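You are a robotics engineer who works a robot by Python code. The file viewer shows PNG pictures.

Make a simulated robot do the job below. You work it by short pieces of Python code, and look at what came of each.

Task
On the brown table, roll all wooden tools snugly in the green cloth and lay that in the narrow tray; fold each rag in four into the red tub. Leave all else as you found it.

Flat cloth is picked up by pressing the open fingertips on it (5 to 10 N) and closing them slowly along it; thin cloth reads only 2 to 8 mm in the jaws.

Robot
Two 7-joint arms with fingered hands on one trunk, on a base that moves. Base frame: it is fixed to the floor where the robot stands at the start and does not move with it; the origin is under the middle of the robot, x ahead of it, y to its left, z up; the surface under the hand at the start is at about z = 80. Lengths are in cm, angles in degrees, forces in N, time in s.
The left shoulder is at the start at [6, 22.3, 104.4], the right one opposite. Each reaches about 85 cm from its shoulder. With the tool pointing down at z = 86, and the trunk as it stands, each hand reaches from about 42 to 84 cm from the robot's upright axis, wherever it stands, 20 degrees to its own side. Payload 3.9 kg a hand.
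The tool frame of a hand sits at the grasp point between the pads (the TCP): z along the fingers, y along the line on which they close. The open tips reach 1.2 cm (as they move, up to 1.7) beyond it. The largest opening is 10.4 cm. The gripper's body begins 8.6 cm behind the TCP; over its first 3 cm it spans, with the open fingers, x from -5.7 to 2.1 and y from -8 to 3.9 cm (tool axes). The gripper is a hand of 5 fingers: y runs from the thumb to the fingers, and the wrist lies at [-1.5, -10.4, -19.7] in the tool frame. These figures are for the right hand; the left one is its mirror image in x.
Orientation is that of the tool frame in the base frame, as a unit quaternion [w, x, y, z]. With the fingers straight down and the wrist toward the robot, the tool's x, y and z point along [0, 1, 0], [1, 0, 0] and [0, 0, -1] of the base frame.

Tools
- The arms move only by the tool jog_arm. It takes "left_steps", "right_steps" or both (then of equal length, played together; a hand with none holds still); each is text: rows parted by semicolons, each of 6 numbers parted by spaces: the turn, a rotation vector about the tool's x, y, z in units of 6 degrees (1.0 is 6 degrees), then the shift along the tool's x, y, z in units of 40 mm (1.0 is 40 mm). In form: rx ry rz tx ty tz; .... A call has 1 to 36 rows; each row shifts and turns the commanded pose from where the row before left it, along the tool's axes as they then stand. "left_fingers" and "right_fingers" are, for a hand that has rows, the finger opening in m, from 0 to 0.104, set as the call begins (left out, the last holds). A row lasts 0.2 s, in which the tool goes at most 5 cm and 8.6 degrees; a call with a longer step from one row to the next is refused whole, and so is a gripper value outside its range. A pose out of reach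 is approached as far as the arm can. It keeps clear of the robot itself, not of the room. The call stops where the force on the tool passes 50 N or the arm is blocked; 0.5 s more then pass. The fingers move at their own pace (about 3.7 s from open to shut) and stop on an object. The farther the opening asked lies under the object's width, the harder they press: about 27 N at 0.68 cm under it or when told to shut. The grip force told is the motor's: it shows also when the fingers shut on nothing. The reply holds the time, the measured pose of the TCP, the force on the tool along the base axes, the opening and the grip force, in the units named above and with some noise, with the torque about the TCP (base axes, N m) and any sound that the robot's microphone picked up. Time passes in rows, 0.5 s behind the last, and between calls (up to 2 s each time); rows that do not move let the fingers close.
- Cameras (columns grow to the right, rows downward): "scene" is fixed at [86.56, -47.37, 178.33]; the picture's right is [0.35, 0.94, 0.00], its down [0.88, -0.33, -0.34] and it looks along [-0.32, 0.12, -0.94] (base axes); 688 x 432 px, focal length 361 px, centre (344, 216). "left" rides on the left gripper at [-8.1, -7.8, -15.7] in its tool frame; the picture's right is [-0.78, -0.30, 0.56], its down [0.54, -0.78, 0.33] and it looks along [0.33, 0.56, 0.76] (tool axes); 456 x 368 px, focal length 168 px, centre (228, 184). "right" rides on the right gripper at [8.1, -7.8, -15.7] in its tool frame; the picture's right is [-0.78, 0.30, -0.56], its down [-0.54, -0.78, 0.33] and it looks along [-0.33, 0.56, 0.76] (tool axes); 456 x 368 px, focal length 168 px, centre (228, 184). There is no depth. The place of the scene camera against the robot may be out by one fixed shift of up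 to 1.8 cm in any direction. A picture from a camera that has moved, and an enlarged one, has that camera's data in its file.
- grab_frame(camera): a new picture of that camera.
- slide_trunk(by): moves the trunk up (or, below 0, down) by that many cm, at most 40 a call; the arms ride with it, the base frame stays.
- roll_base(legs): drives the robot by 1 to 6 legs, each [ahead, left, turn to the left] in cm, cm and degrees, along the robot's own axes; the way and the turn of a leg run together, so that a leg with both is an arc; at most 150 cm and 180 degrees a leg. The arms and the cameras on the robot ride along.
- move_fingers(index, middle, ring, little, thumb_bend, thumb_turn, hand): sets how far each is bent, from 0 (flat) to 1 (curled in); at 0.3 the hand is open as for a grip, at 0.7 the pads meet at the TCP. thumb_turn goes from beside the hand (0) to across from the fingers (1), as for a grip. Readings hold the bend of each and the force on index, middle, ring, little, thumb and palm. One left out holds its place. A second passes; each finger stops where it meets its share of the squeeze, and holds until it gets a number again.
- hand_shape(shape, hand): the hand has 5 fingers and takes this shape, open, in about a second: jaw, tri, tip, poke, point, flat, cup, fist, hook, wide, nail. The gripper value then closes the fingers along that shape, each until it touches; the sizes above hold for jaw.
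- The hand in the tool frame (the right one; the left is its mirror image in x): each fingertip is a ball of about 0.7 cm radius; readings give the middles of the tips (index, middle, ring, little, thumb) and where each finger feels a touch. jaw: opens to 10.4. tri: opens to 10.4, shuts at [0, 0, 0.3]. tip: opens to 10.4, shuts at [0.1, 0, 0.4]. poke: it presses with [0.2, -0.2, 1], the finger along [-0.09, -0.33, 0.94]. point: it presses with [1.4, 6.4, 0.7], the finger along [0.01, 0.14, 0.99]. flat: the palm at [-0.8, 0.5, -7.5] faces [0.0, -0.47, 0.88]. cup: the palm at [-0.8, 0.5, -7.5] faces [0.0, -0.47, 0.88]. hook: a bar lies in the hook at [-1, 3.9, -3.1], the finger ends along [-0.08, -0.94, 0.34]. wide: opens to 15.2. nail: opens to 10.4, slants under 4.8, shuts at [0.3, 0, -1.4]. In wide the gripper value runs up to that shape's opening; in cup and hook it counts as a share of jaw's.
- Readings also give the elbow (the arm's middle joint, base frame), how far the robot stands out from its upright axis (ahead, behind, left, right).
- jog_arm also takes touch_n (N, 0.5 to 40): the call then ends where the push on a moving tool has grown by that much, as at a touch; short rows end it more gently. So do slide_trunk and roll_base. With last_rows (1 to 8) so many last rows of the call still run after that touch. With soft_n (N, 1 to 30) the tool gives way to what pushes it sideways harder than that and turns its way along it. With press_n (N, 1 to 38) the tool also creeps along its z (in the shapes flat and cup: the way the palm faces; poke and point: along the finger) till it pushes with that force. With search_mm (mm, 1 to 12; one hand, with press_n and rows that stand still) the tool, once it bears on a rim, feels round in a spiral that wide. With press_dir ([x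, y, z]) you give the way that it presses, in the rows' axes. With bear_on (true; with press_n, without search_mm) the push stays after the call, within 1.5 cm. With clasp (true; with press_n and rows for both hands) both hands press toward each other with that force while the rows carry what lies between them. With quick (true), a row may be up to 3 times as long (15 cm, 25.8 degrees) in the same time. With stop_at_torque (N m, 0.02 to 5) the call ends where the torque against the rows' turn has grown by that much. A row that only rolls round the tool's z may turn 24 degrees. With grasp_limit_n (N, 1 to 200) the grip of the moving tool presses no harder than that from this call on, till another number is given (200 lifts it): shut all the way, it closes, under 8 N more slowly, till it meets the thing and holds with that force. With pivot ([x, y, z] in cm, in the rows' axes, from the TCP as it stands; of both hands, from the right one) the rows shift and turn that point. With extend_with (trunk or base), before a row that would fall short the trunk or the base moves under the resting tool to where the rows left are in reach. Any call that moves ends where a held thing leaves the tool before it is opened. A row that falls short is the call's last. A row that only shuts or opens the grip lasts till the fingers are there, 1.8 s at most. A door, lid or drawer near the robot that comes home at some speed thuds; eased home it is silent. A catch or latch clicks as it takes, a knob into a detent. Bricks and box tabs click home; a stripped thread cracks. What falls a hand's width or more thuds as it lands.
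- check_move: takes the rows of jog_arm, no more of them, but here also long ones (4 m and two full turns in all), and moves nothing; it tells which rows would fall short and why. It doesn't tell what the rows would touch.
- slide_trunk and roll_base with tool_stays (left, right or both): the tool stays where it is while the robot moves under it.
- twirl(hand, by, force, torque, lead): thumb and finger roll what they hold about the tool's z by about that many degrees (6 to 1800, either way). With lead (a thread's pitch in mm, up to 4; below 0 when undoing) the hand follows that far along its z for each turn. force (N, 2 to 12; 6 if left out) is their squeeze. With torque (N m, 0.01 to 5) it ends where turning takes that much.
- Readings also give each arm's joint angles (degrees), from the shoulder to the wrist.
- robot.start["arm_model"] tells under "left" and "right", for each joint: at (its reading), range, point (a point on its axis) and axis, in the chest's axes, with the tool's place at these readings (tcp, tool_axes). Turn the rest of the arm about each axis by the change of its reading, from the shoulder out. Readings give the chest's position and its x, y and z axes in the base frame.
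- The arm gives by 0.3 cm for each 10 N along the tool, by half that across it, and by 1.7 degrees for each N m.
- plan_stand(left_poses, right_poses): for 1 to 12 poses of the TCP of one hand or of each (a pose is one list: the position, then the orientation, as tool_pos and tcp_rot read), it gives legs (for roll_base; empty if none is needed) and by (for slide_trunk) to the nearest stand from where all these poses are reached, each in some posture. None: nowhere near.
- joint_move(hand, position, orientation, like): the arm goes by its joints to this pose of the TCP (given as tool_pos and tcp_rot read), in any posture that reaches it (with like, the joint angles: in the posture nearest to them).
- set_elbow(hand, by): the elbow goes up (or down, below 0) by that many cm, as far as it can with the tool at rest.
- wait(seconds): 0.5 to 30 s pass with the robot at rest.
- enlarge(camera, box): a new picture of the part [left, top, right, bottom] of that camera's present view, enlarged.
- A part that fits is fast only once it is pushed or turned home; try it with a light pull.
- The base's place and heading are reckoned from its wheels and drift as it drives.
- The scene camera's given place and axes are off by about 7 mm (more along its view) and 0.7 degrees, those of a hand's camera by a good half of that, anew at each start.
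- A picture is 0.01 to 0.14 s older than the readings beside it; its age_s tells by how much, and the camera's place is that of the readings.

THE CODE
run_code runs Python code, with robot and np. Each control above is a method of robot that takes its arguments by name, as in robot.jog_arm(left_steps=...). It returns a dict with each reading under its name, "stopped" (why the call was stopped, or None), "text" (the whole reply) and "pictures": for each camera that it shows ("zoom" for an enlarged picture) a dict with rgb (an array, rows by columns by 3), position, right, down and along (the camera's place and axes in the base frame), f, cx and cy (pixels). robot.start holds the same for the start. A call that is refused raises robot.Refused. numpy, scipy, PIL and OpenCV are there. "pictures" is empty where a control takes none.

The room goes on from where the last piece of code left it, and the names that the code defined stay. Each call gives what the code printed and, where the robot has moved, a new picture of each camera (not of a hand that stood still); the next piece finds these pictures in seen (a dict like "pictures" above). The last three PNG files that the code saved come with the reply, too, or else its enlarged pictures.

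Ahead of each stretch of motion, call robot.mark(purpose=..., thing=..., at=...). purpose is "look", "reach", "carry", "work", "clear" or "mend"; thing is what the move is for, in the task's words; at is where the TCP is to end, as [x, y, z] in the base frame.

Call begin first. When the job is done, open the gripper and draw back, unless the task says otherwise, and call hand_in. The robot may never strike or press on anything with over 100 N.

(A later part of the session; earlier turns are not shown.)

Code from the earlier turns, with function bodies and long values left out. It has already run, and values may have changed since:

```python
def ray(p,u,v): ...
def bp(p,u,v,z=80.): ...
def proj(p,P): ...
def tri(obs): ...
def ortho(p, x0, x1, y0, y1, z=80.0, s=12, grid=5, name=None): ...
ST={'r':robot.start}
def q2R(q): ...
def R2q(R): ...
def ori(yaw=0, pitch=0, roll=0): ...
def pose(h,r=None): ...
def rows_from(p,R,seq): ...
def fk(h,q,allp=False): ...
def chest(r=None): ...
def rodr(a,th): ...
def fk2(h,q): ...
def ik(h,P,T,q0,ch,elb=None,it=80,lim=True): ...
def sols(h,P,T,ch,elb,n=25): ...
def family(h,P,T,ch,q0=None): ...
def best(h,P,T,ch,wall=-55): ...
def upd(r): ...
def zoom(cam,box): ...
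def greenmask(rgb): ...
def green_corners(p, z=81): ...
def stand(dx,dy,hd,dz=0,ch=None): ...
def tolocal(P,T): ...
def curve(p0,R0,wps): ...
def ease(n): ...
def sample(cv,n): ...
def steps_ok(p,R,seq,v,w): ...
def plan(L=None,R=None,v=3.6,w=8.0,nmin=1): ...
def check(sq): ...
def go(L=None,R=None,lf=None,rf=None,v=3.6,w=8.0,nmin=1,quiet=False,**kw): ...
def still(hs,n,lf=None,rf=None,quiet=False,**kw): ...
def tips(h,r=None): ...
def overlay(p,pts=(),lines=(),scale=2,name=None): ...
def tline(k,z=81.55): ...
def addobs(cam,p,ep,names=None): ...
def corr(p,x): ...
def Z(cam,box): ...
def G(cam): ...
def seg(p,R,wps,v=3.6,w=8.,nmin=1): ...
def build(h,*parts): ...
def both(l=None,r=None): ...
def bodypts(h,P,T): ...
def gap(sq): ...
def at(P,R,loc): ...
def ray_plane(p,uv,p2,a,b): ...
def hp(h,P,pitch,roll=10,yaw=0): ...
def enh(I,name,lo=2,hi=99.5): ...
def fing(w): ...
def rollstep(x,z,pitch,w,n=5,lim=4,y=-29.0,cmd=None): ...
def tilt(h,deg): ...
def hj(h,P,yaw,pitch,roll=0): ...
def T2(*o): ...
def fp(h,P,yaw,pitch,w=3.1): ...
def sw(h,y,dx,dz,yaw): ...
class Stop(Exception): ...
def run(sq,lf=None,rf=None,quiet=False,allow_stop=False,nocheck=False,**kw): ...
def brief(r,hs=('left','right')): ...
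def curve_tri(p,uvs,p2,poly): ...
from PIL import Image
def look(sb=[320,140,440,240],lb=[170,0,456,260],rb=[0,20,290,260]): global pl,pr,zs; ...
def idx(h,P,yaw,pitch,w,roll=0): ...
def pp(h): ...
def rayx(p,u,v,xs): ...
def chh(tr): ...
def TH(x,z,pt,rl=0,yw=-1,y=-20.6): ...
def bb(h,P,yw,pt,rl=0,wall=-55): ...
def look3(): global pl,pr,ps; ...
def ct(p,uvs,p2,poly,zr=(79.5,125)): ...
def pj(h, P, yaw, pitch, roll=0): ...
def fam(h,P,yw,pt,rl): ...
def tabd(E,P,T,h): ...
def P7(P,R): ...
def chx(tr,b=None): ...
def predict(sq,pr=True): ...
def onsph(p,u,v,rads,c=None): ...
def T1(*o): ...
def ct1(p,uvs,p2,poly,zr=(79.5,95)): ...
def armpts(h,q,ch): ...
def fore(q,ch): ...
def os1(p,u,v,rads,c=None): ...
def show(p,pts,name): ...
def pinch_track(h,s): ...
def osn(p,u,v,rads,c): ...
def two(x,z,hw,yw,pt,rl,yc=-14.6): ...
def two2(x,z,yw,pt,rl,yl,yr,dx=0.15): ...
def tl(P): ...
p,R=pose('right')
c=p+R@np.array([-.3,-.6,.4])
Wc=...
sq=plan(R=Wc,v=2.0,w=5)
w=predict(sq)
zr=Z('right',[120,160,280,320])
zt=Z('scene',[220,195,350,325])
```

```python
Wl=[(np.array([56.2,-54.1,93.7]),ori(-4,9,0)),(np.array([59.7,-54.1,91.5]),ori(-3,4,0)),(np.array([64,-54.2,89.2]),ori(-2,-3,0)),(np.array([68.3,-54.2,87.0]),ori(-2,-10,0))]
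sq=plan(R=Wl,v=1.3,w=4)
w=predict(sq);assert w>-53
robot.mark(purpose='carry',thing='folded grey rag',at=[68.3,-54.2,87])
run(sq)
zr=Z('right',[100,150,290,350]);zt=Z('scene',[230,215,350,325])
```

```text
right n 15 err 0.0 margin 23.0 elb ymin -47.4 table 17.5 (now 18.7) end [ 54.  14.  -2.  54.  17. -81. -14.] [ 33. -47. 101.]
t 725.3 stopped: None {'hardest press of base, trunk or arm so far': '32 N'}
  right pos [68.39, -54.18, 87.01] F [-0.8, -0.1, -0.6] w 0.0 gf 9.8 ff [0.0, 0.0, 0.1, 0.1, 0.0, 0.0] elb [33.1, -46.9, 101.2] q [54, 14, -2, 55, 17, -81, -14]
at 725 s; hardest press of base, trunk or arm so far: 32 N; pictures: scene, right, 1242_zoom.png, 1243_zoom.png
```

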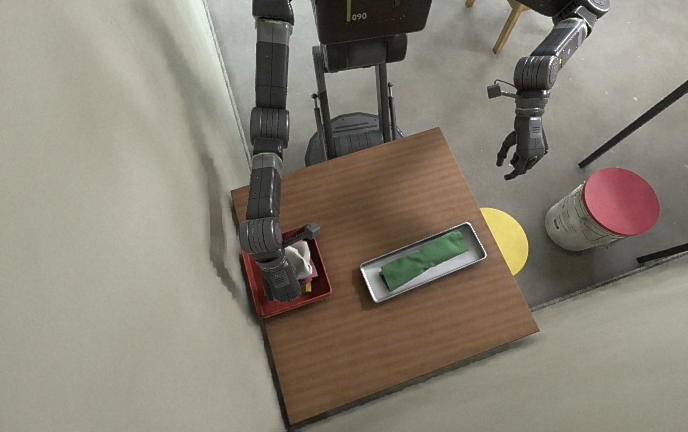

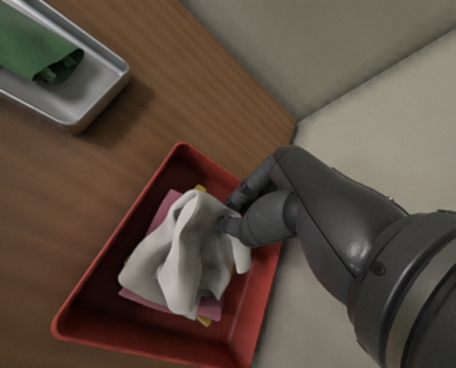

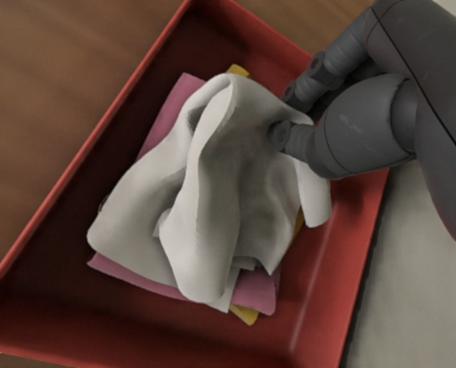

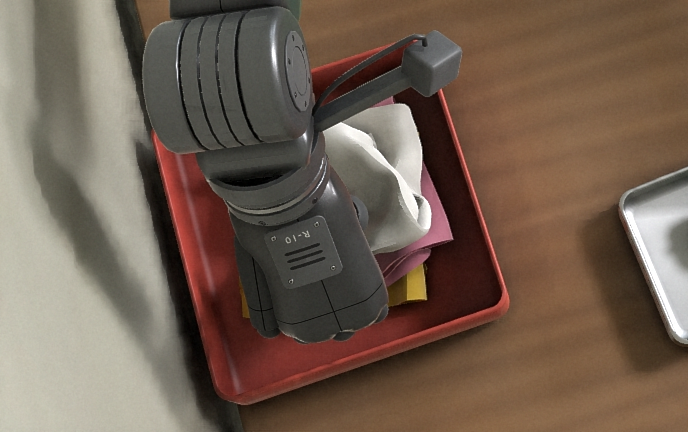

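```python
zr=Z('right',[110,170,260,330]);zt=Z('scene',[265,232,330,300])
p,R=pose('right');c=p+R@np.array([-.3,-.6,.4]);print(c.round(1),zr['position'].round(1))
```

```text
[ 67.7 -54.5  86.7] [ 63.3 -46.  103.8]
at 725 s; hardest press of base, trunk or arm so far: 32 N; pictures: 1245_zoom.png, 1246_zoom.png
```

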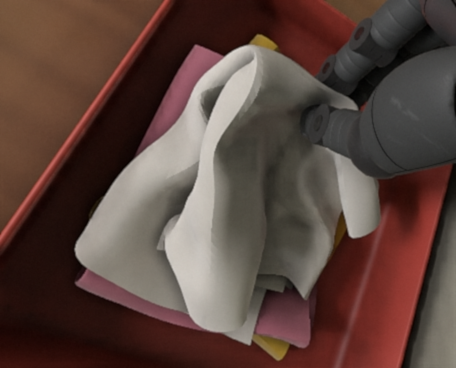

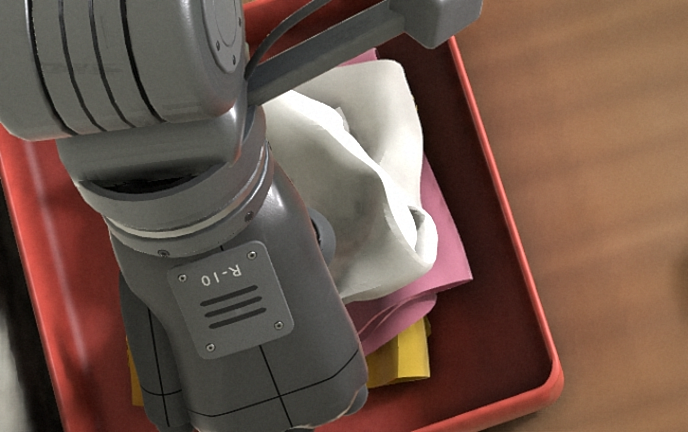

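```python
robot.mark(purpose='clear',thing='folded grey rag',at=[68,-52,96])
p,R=pose('right')
sq={'right':build('right',4,([(p+[1.3,0,.1],ori(-2,-6,0)),(p+[2.8,0,.9],ori(-2,0,0)),(p+[3.2,.2,3.5],ori(-2,4,0)),(np.array([69,-52,95.5]),ori(-2,8,0))],dict(v=1.3,w=5)))}
w=predict(sq);assert w>-53
run(sq,rf=2.2)
zr=Z('right',[90,170,280,368]);zt=Z('scene',[230,215,350,325])
```

```text
right n 18 err 0.0 margin 35.0 elb ymin -46.7 table 18.7 (now 21.3) end [ 46.  13.   1.  79.  19. -80. -11.] [ 31. -46.  98.]
t 730.2 stopped: None {'hardest press of base, trunk or arm so far': '32 N'}
  right pos [69.04, -51.99, 95.49] F [-0.3, 0.0, -0.6] w 2.16 gf 0.1 ff [0.0, 0.1, 0.1, 0.0, 0.0, 0.0] elb [30.8, -46.4, 98.1] q [47, 13, 1, 79, 19, -81, -10]
at 730 s; hardest press of base, trunk or arm so far: 32 N; pictures: scene, right, 1249_zoom.png, 1250_zoom.png
```

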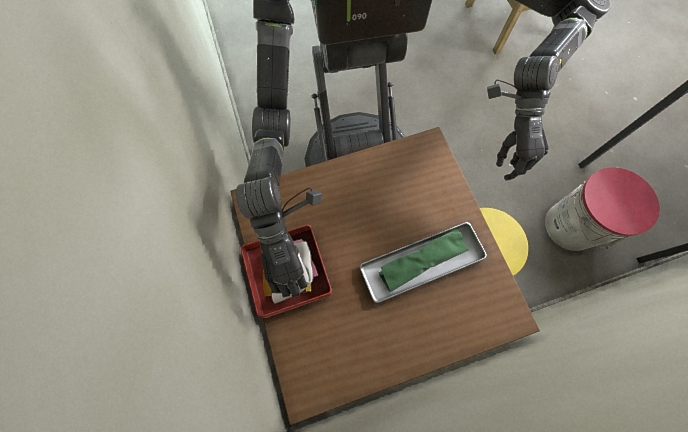

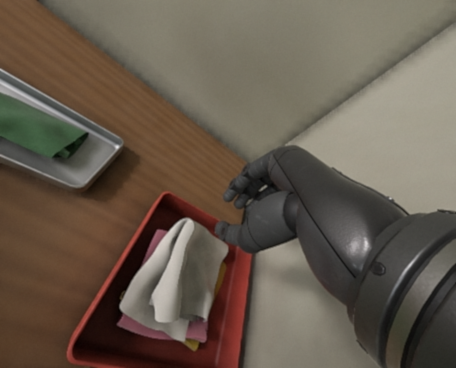

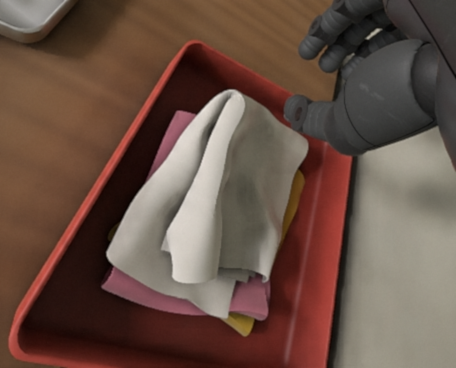

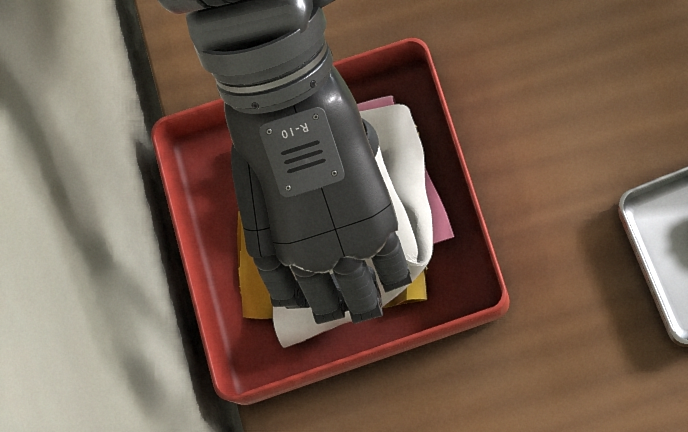

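```python
zr=Z('right',[112,210,237,350])
print(zr['position'].round(1))
```

```text
[ 59.2 -43.7 109.9]
at 730 s; hardest press of base, trunk or arm so far: 32 N; pictures: 1252_zoom.png
```

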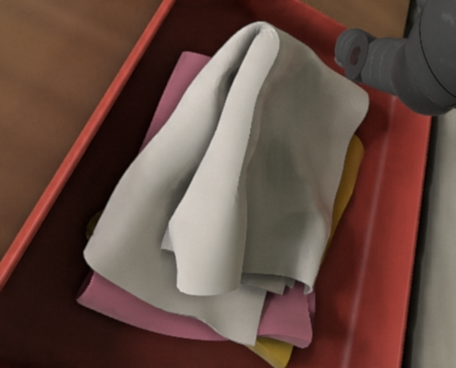

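```python
for nm,uv in dict(low_foldcorner=(85,258),up_foldcorner=(162,249),up_knee=(170,225),pleat_nearL=(178,290),pleat_nearR=(240,290),pleat_midR=(245,170),pleat_midL=(210,150),ridgeL=(262,24),ridgeR=(368,95),low_a=(252,345),low_b=(265,290),tab=(283,294),up_free=(310,293),sideR=(332,210)).items():
    print(nm,[bp(zr,*uv,z).round(1).tolist() for z in (83.5,85,86.5)])
print('lowfold',T1((zr,85,258),(zt,410,108)),'ridgeR',T1((zr,368,95),(zt,283,347)),'ridgeL',T1((zr,262,24),(zt,418,280)))
print('pleat crest',ct1(zr,[(170,225),(190,185),(210,150),(228,95),(245,55)],zt,[(378,150),(395,195),(408,235),(418,265)],zr=(82,92)))
```

```text
low_foldcorner [[58.4, -48.0, 83.5], [58.5, -47.7, 85.0], [58.5, -47.5, 86.5]]
up_foldcorner [[59.4, -51.0, 83.5], [59.4, -50.6, 85.0], [59.4, -50.2, 86.5]]
up_knee [[60.4, -50.9, 83.5], [60.3, -50.5, 85.0], [60.2, -50.1, 86.5]]
pleat_nearL [[58.1, -52.5, 83.5], [58.2, -52.0, 85.0], [58.3, -51.5, 86.5]]
pleat_nearR [[58.7, -55.5, 83.5], [58.7, -54.8, 85.0], [58.7, -54.1, 86.5]]
pleat_midR [[63.6, -53.7, 83.5], [63.3, -53.1, 85.0], [63.1, -52.5, 86.5]]
pleat_midL [[63.9, -51.4, 83.5], [63.7, -50.9, 85.0], [63.4, -50.5, 86.5]]
ridgeL [[71.7, -51.5, 83.5], [71.0, -51.0, 85.0], [70.3, -50.6, 86.5]]
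ridgeR [[70.5, -60.6, 83.5], [69.9, -59.6, 85.0], [69.2, -58.7, 86.5]]
low_a [[56.8, -56.9, 83.5], [57.0, -56.2, 85.0], [57.1, -55.4, 86.5]]
low_b [[58.9, -56.8, 83.5], [58.9, -56.1, 85.0], [58.9, -55.3, 86.5]]
tab [[58.9, -57.9, 83.5], [58.9, -57.1, 85.0], [59.0, -56.3, 86.5]]
up_free [[59.2, -59.5, 83.5], [59.2, -58.6, 85.0], [59.2, -57.7, 86.5]]
sideR [[63.2, -59.7, 83.5], [63.0, -58.8, 85.0], [62.7, -57.9, 86.5]]
lowfold ([58.53, -47.85, 83.36], [0.19, 0.19]) ridgeR ([70.83, -60.66, 83.05], [0.24, 0.24]) ridgeL ([70.46, -50.72, 86.12], [0.04, 0.04])
pleat crest [([60.4, -51.0, 83.2], 12), ([61.9, -50.5, 85.4], 0), ([63.4, -50.5, 86.7], 0), ([66.1, -50.4, 86.0], 0), ([68.4, -50.4, 86.1], 0)]
at 730 s; hardest press of base, trunk or arm so far: 32 N; pictures: none, as the robot has not moved
```

```python
robot.mark(purpose='mend',thing='pleat in the grey rag',at=[64.3,-57,85.3])
T=ori(0,0,0)
sq=plan(R=[(np.array([65.5,-55.8,91.5]),ori(-1,3,0)),(np.array([64.3,-57,88.3]),T)],v=1.6,w=4,nmin=7)
w=predict(sq);assert w>-53
run(sq,rf=6.4)
print(tips('right').round(1))
zr=Z('right',[120,170,270,320]);zt=Z('scene',[230,215,350,325])
```

```text
right n 9 err 0.0 margin 33.0 elb ymin -48.7 table 18.4 (now 18.7) end [ 41.  19.   4.  75.  25. -81. -18.] [ 28. -49.  97.]
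t 732.6 stopped: None {'hardest press of base, trunk or arm so far': '32 N'}
  right pos [64.28, -57.05, 88.27] F [-0.4, 0.0, -0.4] w 6.51 gf 0.0 ff [0.0, 0.0, 0.1, 0.0, 0.0, 0.0] elb [27.5, -48.6, 96.3] q [41, 18, 5, 76, 24, -81, -18]
[[ 68.2 -56.5  87.9]
 [ 68.2 -58.2  87.9]
 [ 68.3 -59.8  88.4]
 [ 68.5 -61.3  89.5]
 [ 60.2 -57.   88. ]]
at 733 s; hardest press of base, trunk or arm so far: 32 N; pictures: scene, right, 1255_zoom.png, 1256_zoom.png
```

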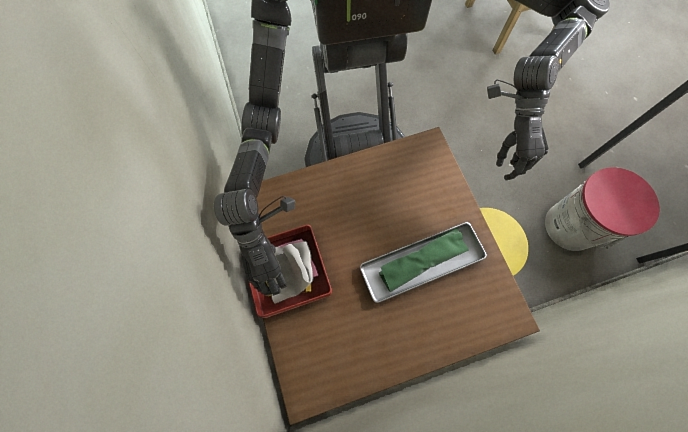

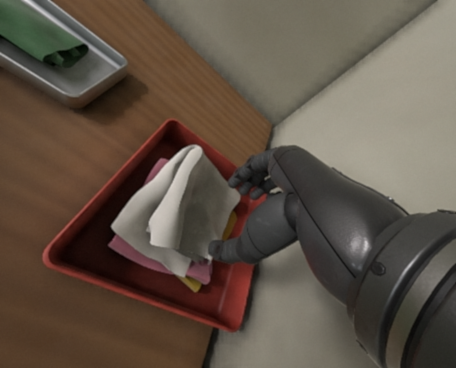

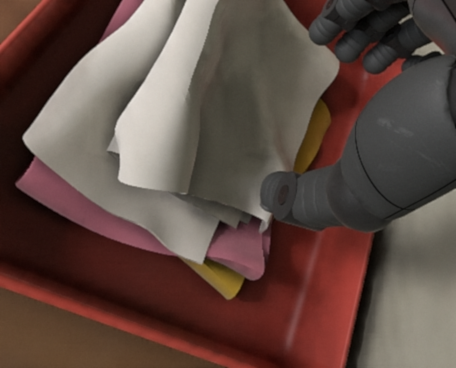

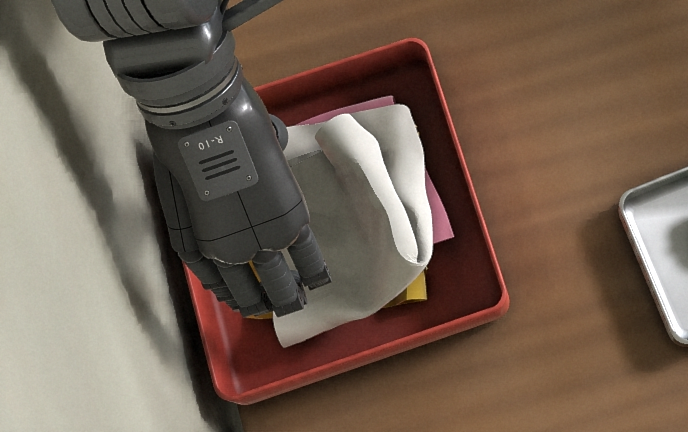

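```python
zr=Z('right',[125,185,225,290]);zt=Z('scene',[268,235,328,300])
```

```text
at 733 s; hardest press of base, trunk or arm so far: 32 N; pictures: 1258_zoom.png, 1259_zoom.png
```

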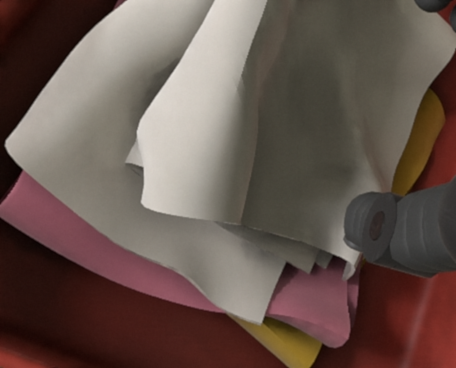

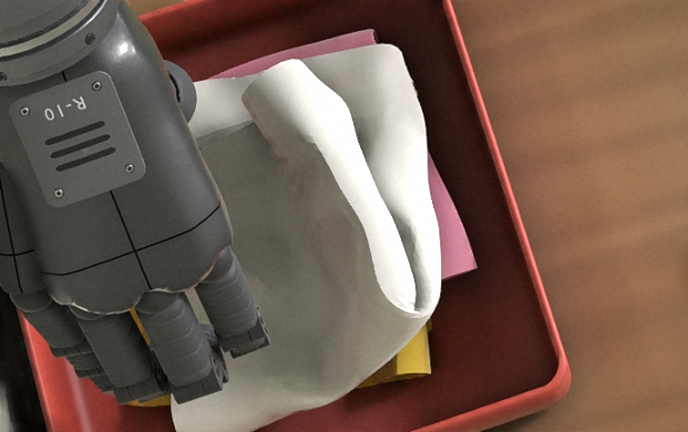

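```python
print('flap corner',T1((zt,243,92),(zr,243,225)))
print('edge',ct1(zr,[(250,180),(256,130),(243,75),(262,25)],zt,[(243,95),(275,122),(318,145),(355,215),(372,255),(385,295),(415,318)],zr=(82,92)))
print('near edge of flap',ct1(zr,[(215,222),(175,216),(145,207)],zt,[(243,92),(265,72),(295,60),(305,62)],zr=(82,92)))
print('flat near edge',ct1(zr,[(260,230),(290,238),(320,250)],zt,[(190,140),(220,131),(252,122)],zr=(81,92)))
print('bend',ct1(zr,[(140,130),(175,70),(210,10)],zt,[(305,62),(345,105),(360,150),(395,225),(412,285)],zr=(82,92)))
```

```text
flap corner ([58.95, -54.14, 86.38], [0.11, 0.11])
edge [([59.9, -53.7, 87.1], 0), ([61.0, -53.1, 87.7], 0), ([62.2, -52.0, 87.7], 0), ([63.5, -51.7, 88.4], 0)]
near edge of flap [([58.7, -53.5, 86.2], 0), ([58.4, -52.5, 86.2], 0), ([58.4, -51.7, 85.9], 0)]
flat near edge [([59.4, -55.6, 83.7], 0), ([59.5, -56.5, 84.2], 0), ([59.4, -57.2, 85.3], 36)]
bend [([60.3, -50.6, 85.0], 0), ([62.0, -50.5, 85.9], 0), ([63.8, -50.4, 86.9], 0)]
at 733 s; hardest press of base, trunk or arm so far: 32 N; pictures: none, as the robot has not moved
```

```python
robot.mark(purpose='mend',thing='flap of the grey rag',at=[64.2,-48.4,86])
T=ori(0,0,0)
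Ws=[(np.array([64.2,-56.6,86.1]),T),(np.array([64.2,-55,85.4]),T),(np.array([64.2,-51.5,85.6]),T),(np.array([64.2,-48.6,86.1]),T),(np.array([64.2,-47.5,88]),T),(np.array([64.3,-47.5,92]),ori(0,4,0))]
sq=plan(R=Ws,v=1.0,w=4)
w=predict(sq);assert w>-53
tr_=np.array([P for P,T_ in sq['right']]);print(tr_.round(1).tolist())
run(sq,rf=5.0)
zr=Z('right',[130,170,300,350]);zt=Z('scene',[230,215,350,325])
```

```text
right n 21 err 0.0 margin 29.0 elb ymin -48.3 table 16.1 (now 18.2) end [ 37.  11.   1.  91.  17. -86.  -8.] [ 28. -44.  94.]
[[64.3, -57.0, 87.8], [64.2, -56.9, 87.1], [64.2, -56.7, 86.3], [64.2, -56.3, 85.8], [64.2, -55.4, 85.4], [64.2, -54.5, 85.4], [64.2, -53.7, 85.4], [64.2, -52.8, 85.5], [64.2, -51.9, 85.6], [64.2, -51.1, 85.6], [64.2, -50.2, 85.7], [64.2, -49.3, 85.9], [64.2, -48.6, 86.1], [64.2, -48.0, 86.7], [64.2, -47.6, 87.6], [64.2, -47.5, 88.4], [64.2, -47.5, 89.2], [64.2, -47.5, 90.0], [64.3, -47.5, 90.9], [64.3, -47.5, 91.6], [64.3, -47.5, 92.0]]
t 737.4 stopped: None {'hardest press of base, trunk or arm so far': '32 N'}
  right pos [64.33, -47.37, 92.01] F [-0.8, -0.2, -0.8] w 5.0 gf 0.0 ff [0.0, 0.1, 0.0, 0.0, 0.0, 0.1] elb [27.3, -45.6, 94.6] q [38, 13, -3, 91, 20, -86, -5]
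at 737 s; hardest press of base, trunk or arm so far: 32 N; pictures: scene, right, 1262_zoom.png, 1263_zoom.png
```

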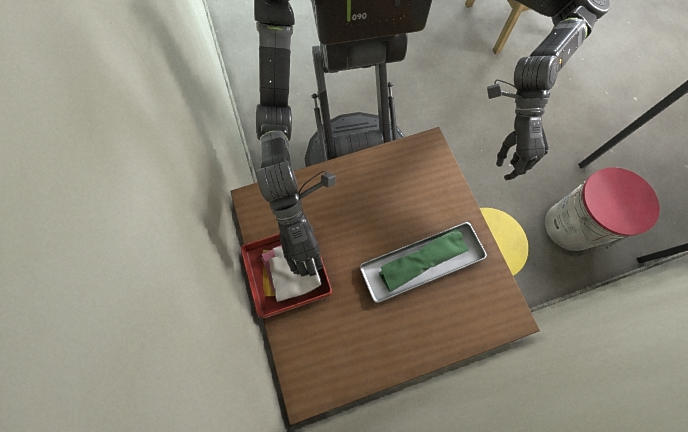

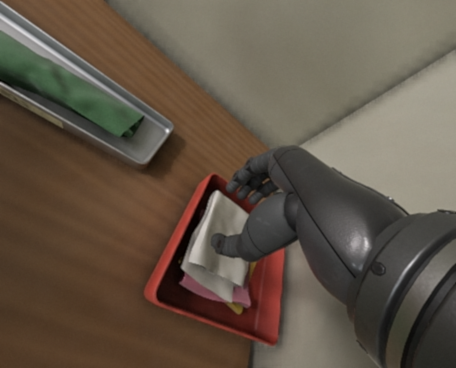

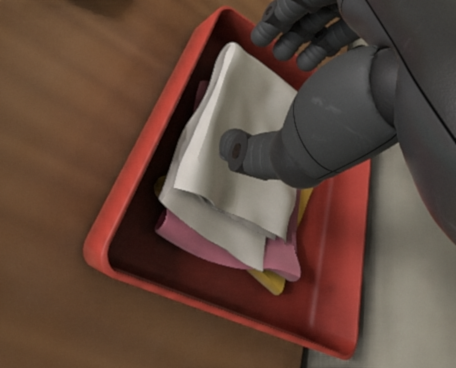

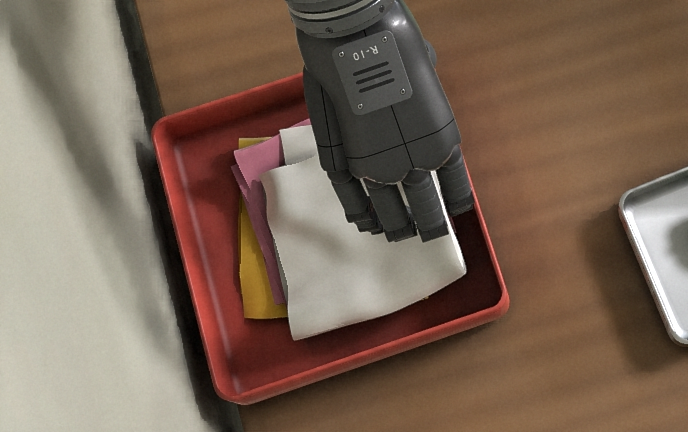

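```python
robot.mark(purpose='clear',thing='rags in the red tub',at=[56,-34,102])
sq=plan(L=[(np.array([58,6,101.]),ori(-8,12,-12))],R=[(np.array([62,-43,98.]),ori(0,10,0)),(np.array([56,-34,102.]),ori(0,18,0))],v=2.2,nmin=10)
w=predict(sq);print(gap(sq));assert w>-53
run(sq,lf=8,rf=8)
zt=Z('scene',[230,215,350,325]);zy=Z('scene',[350,210,500,315]);zr=Z('right',[60,100,400,368])
```

```text
left n 11 err 0.0 margin 10.0 elb ymin 36.0 table 36.0 (now 35.8) end [ 42.  74. -39. 134.  46. -66.  66.] [ 30.  39. 112.]
right n 11 err 0.0 margin 16.0 elb ymin -45.3 table 15.5 (now 16.8) end [ 30.   5. -12. 128.   7. -99.   9.] [ 25. -40.  91.]
(np.float64(24.2), 10)
t 740.4 stopped: None {'hardest press of base, trunk or arm so far': '32 N'}
  left pos [57.98, 6.06, 101.04] F [-0.1, 0.3, 0.1] w 7.88 gf 0.1 ff [0.1, 0.0, 0.0, 0.1, 0.1, 0.0] elb [29.3, 38.7, 112.6] q [42, 74, -39, 134, 47, -65, 66]
  right pos [55.9, -34.0, 101.91] F [-0.1, 0.1, -0.9] w 8.1 gf 0.1 ff [0.0, 0.0, 0.0, 0.0, 0.0, 0.0] elb [24.9, -44.7, 92.6] q [32, 13, -18, 128, 12, -97, 18]
at 740 s; hardest press of base, trunk or arm so far: 32 N; pictures: scene, right, left, 1267_zoom.png, 1268_zoom.png, 1269_zoom.png
```

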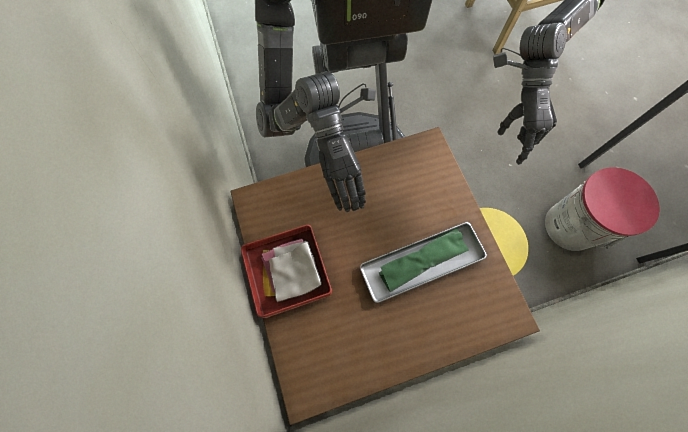

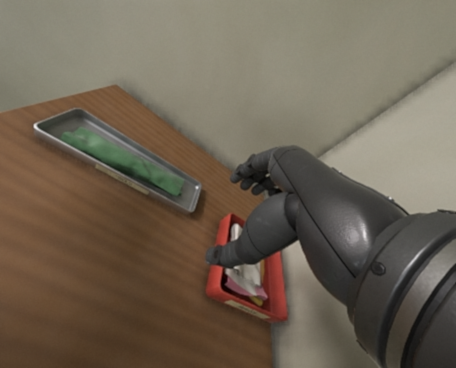

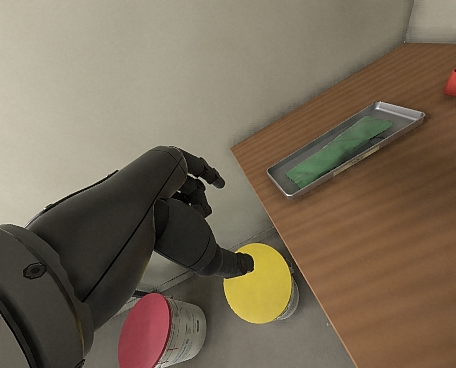

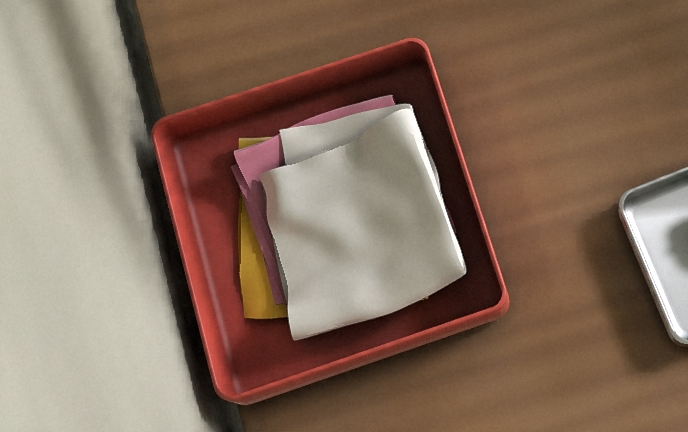

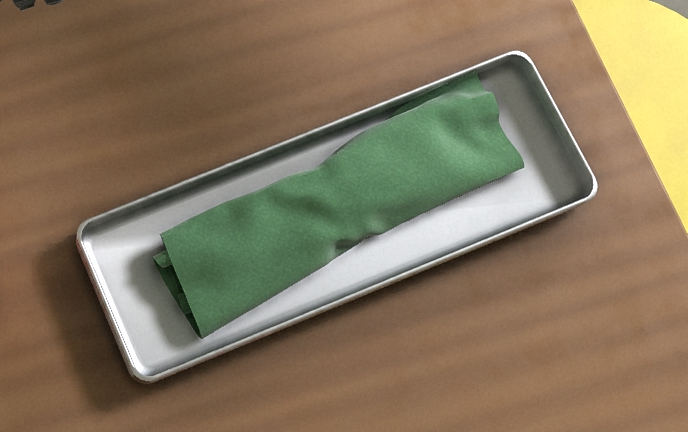

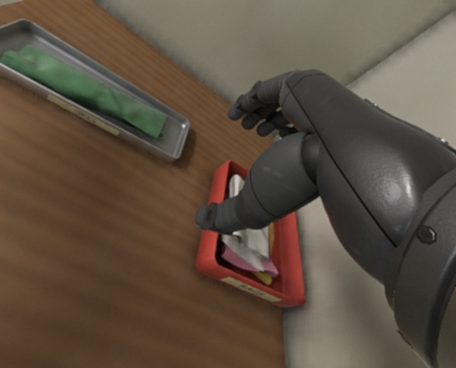

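```python
s0=robot.start['pictures']['scene']['rgb'];ps=G('scene')
I=Image.fromarray(np.vstack([s0,ps['rgb']]));I=I.resize((I.width*3//2,I.height*3//2),Image.BICUBIC);I.save('a.png')
C=[bp(zt,*uv,84.3)[:2] for uv in ((410,104),(466,272),(294,338),(261,175))]
print(np.round(C,1).tolist(),[np.linalg.norm(C[i]-C[i-1]).round(1) for i in range(4)])
print([bp(zt,*uv,85.8).round(1).tolist() for uv in ((153,125),(420,38),(510,310),(228,404))])
print(ST['r']['stops so far'], ST['r']['hardest press of base, trunk or arm so far'])
```

```text
[[58.6, -47.6], [70.7, -47.7], [70.9, -59.5], [59.9, -58.5]] [np.float64(11.0), np.float64(12.1), np.float64(11.8), np.float64(11.1)]
[[54.6, -64.1, 85.8], [54.9, -45.5, 85.8], [74.2, -45.9, 85.8], [73.6, -64.3, 85.8]]
2 32 N
at 740 s; hardest press of base, trunk or arm so far: 32 N; pictures: a.png
```

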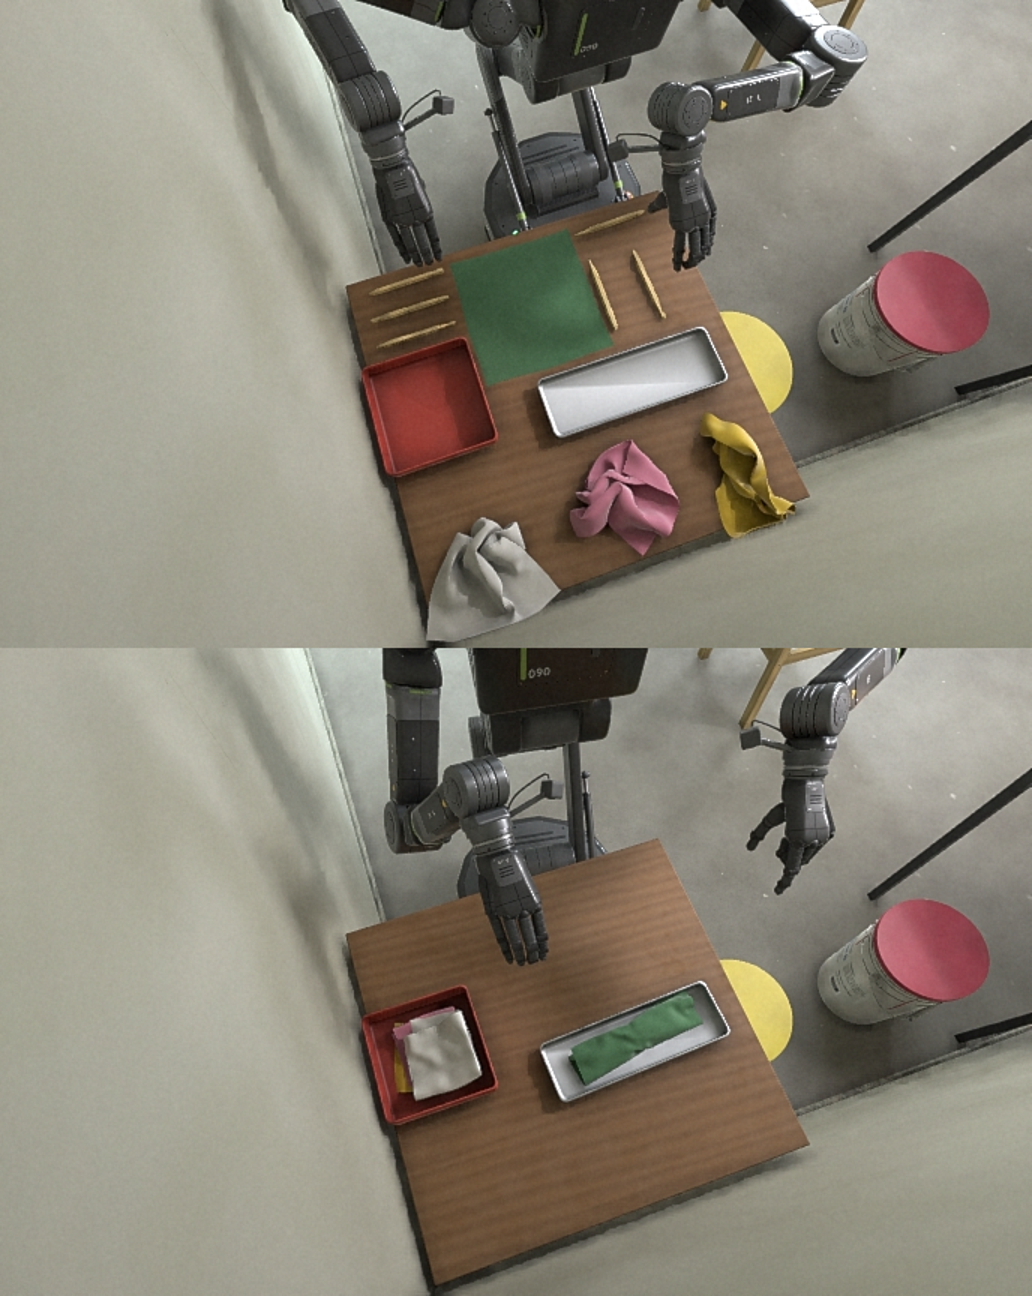

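Request:
hand_in()

```text
Handed in.
```

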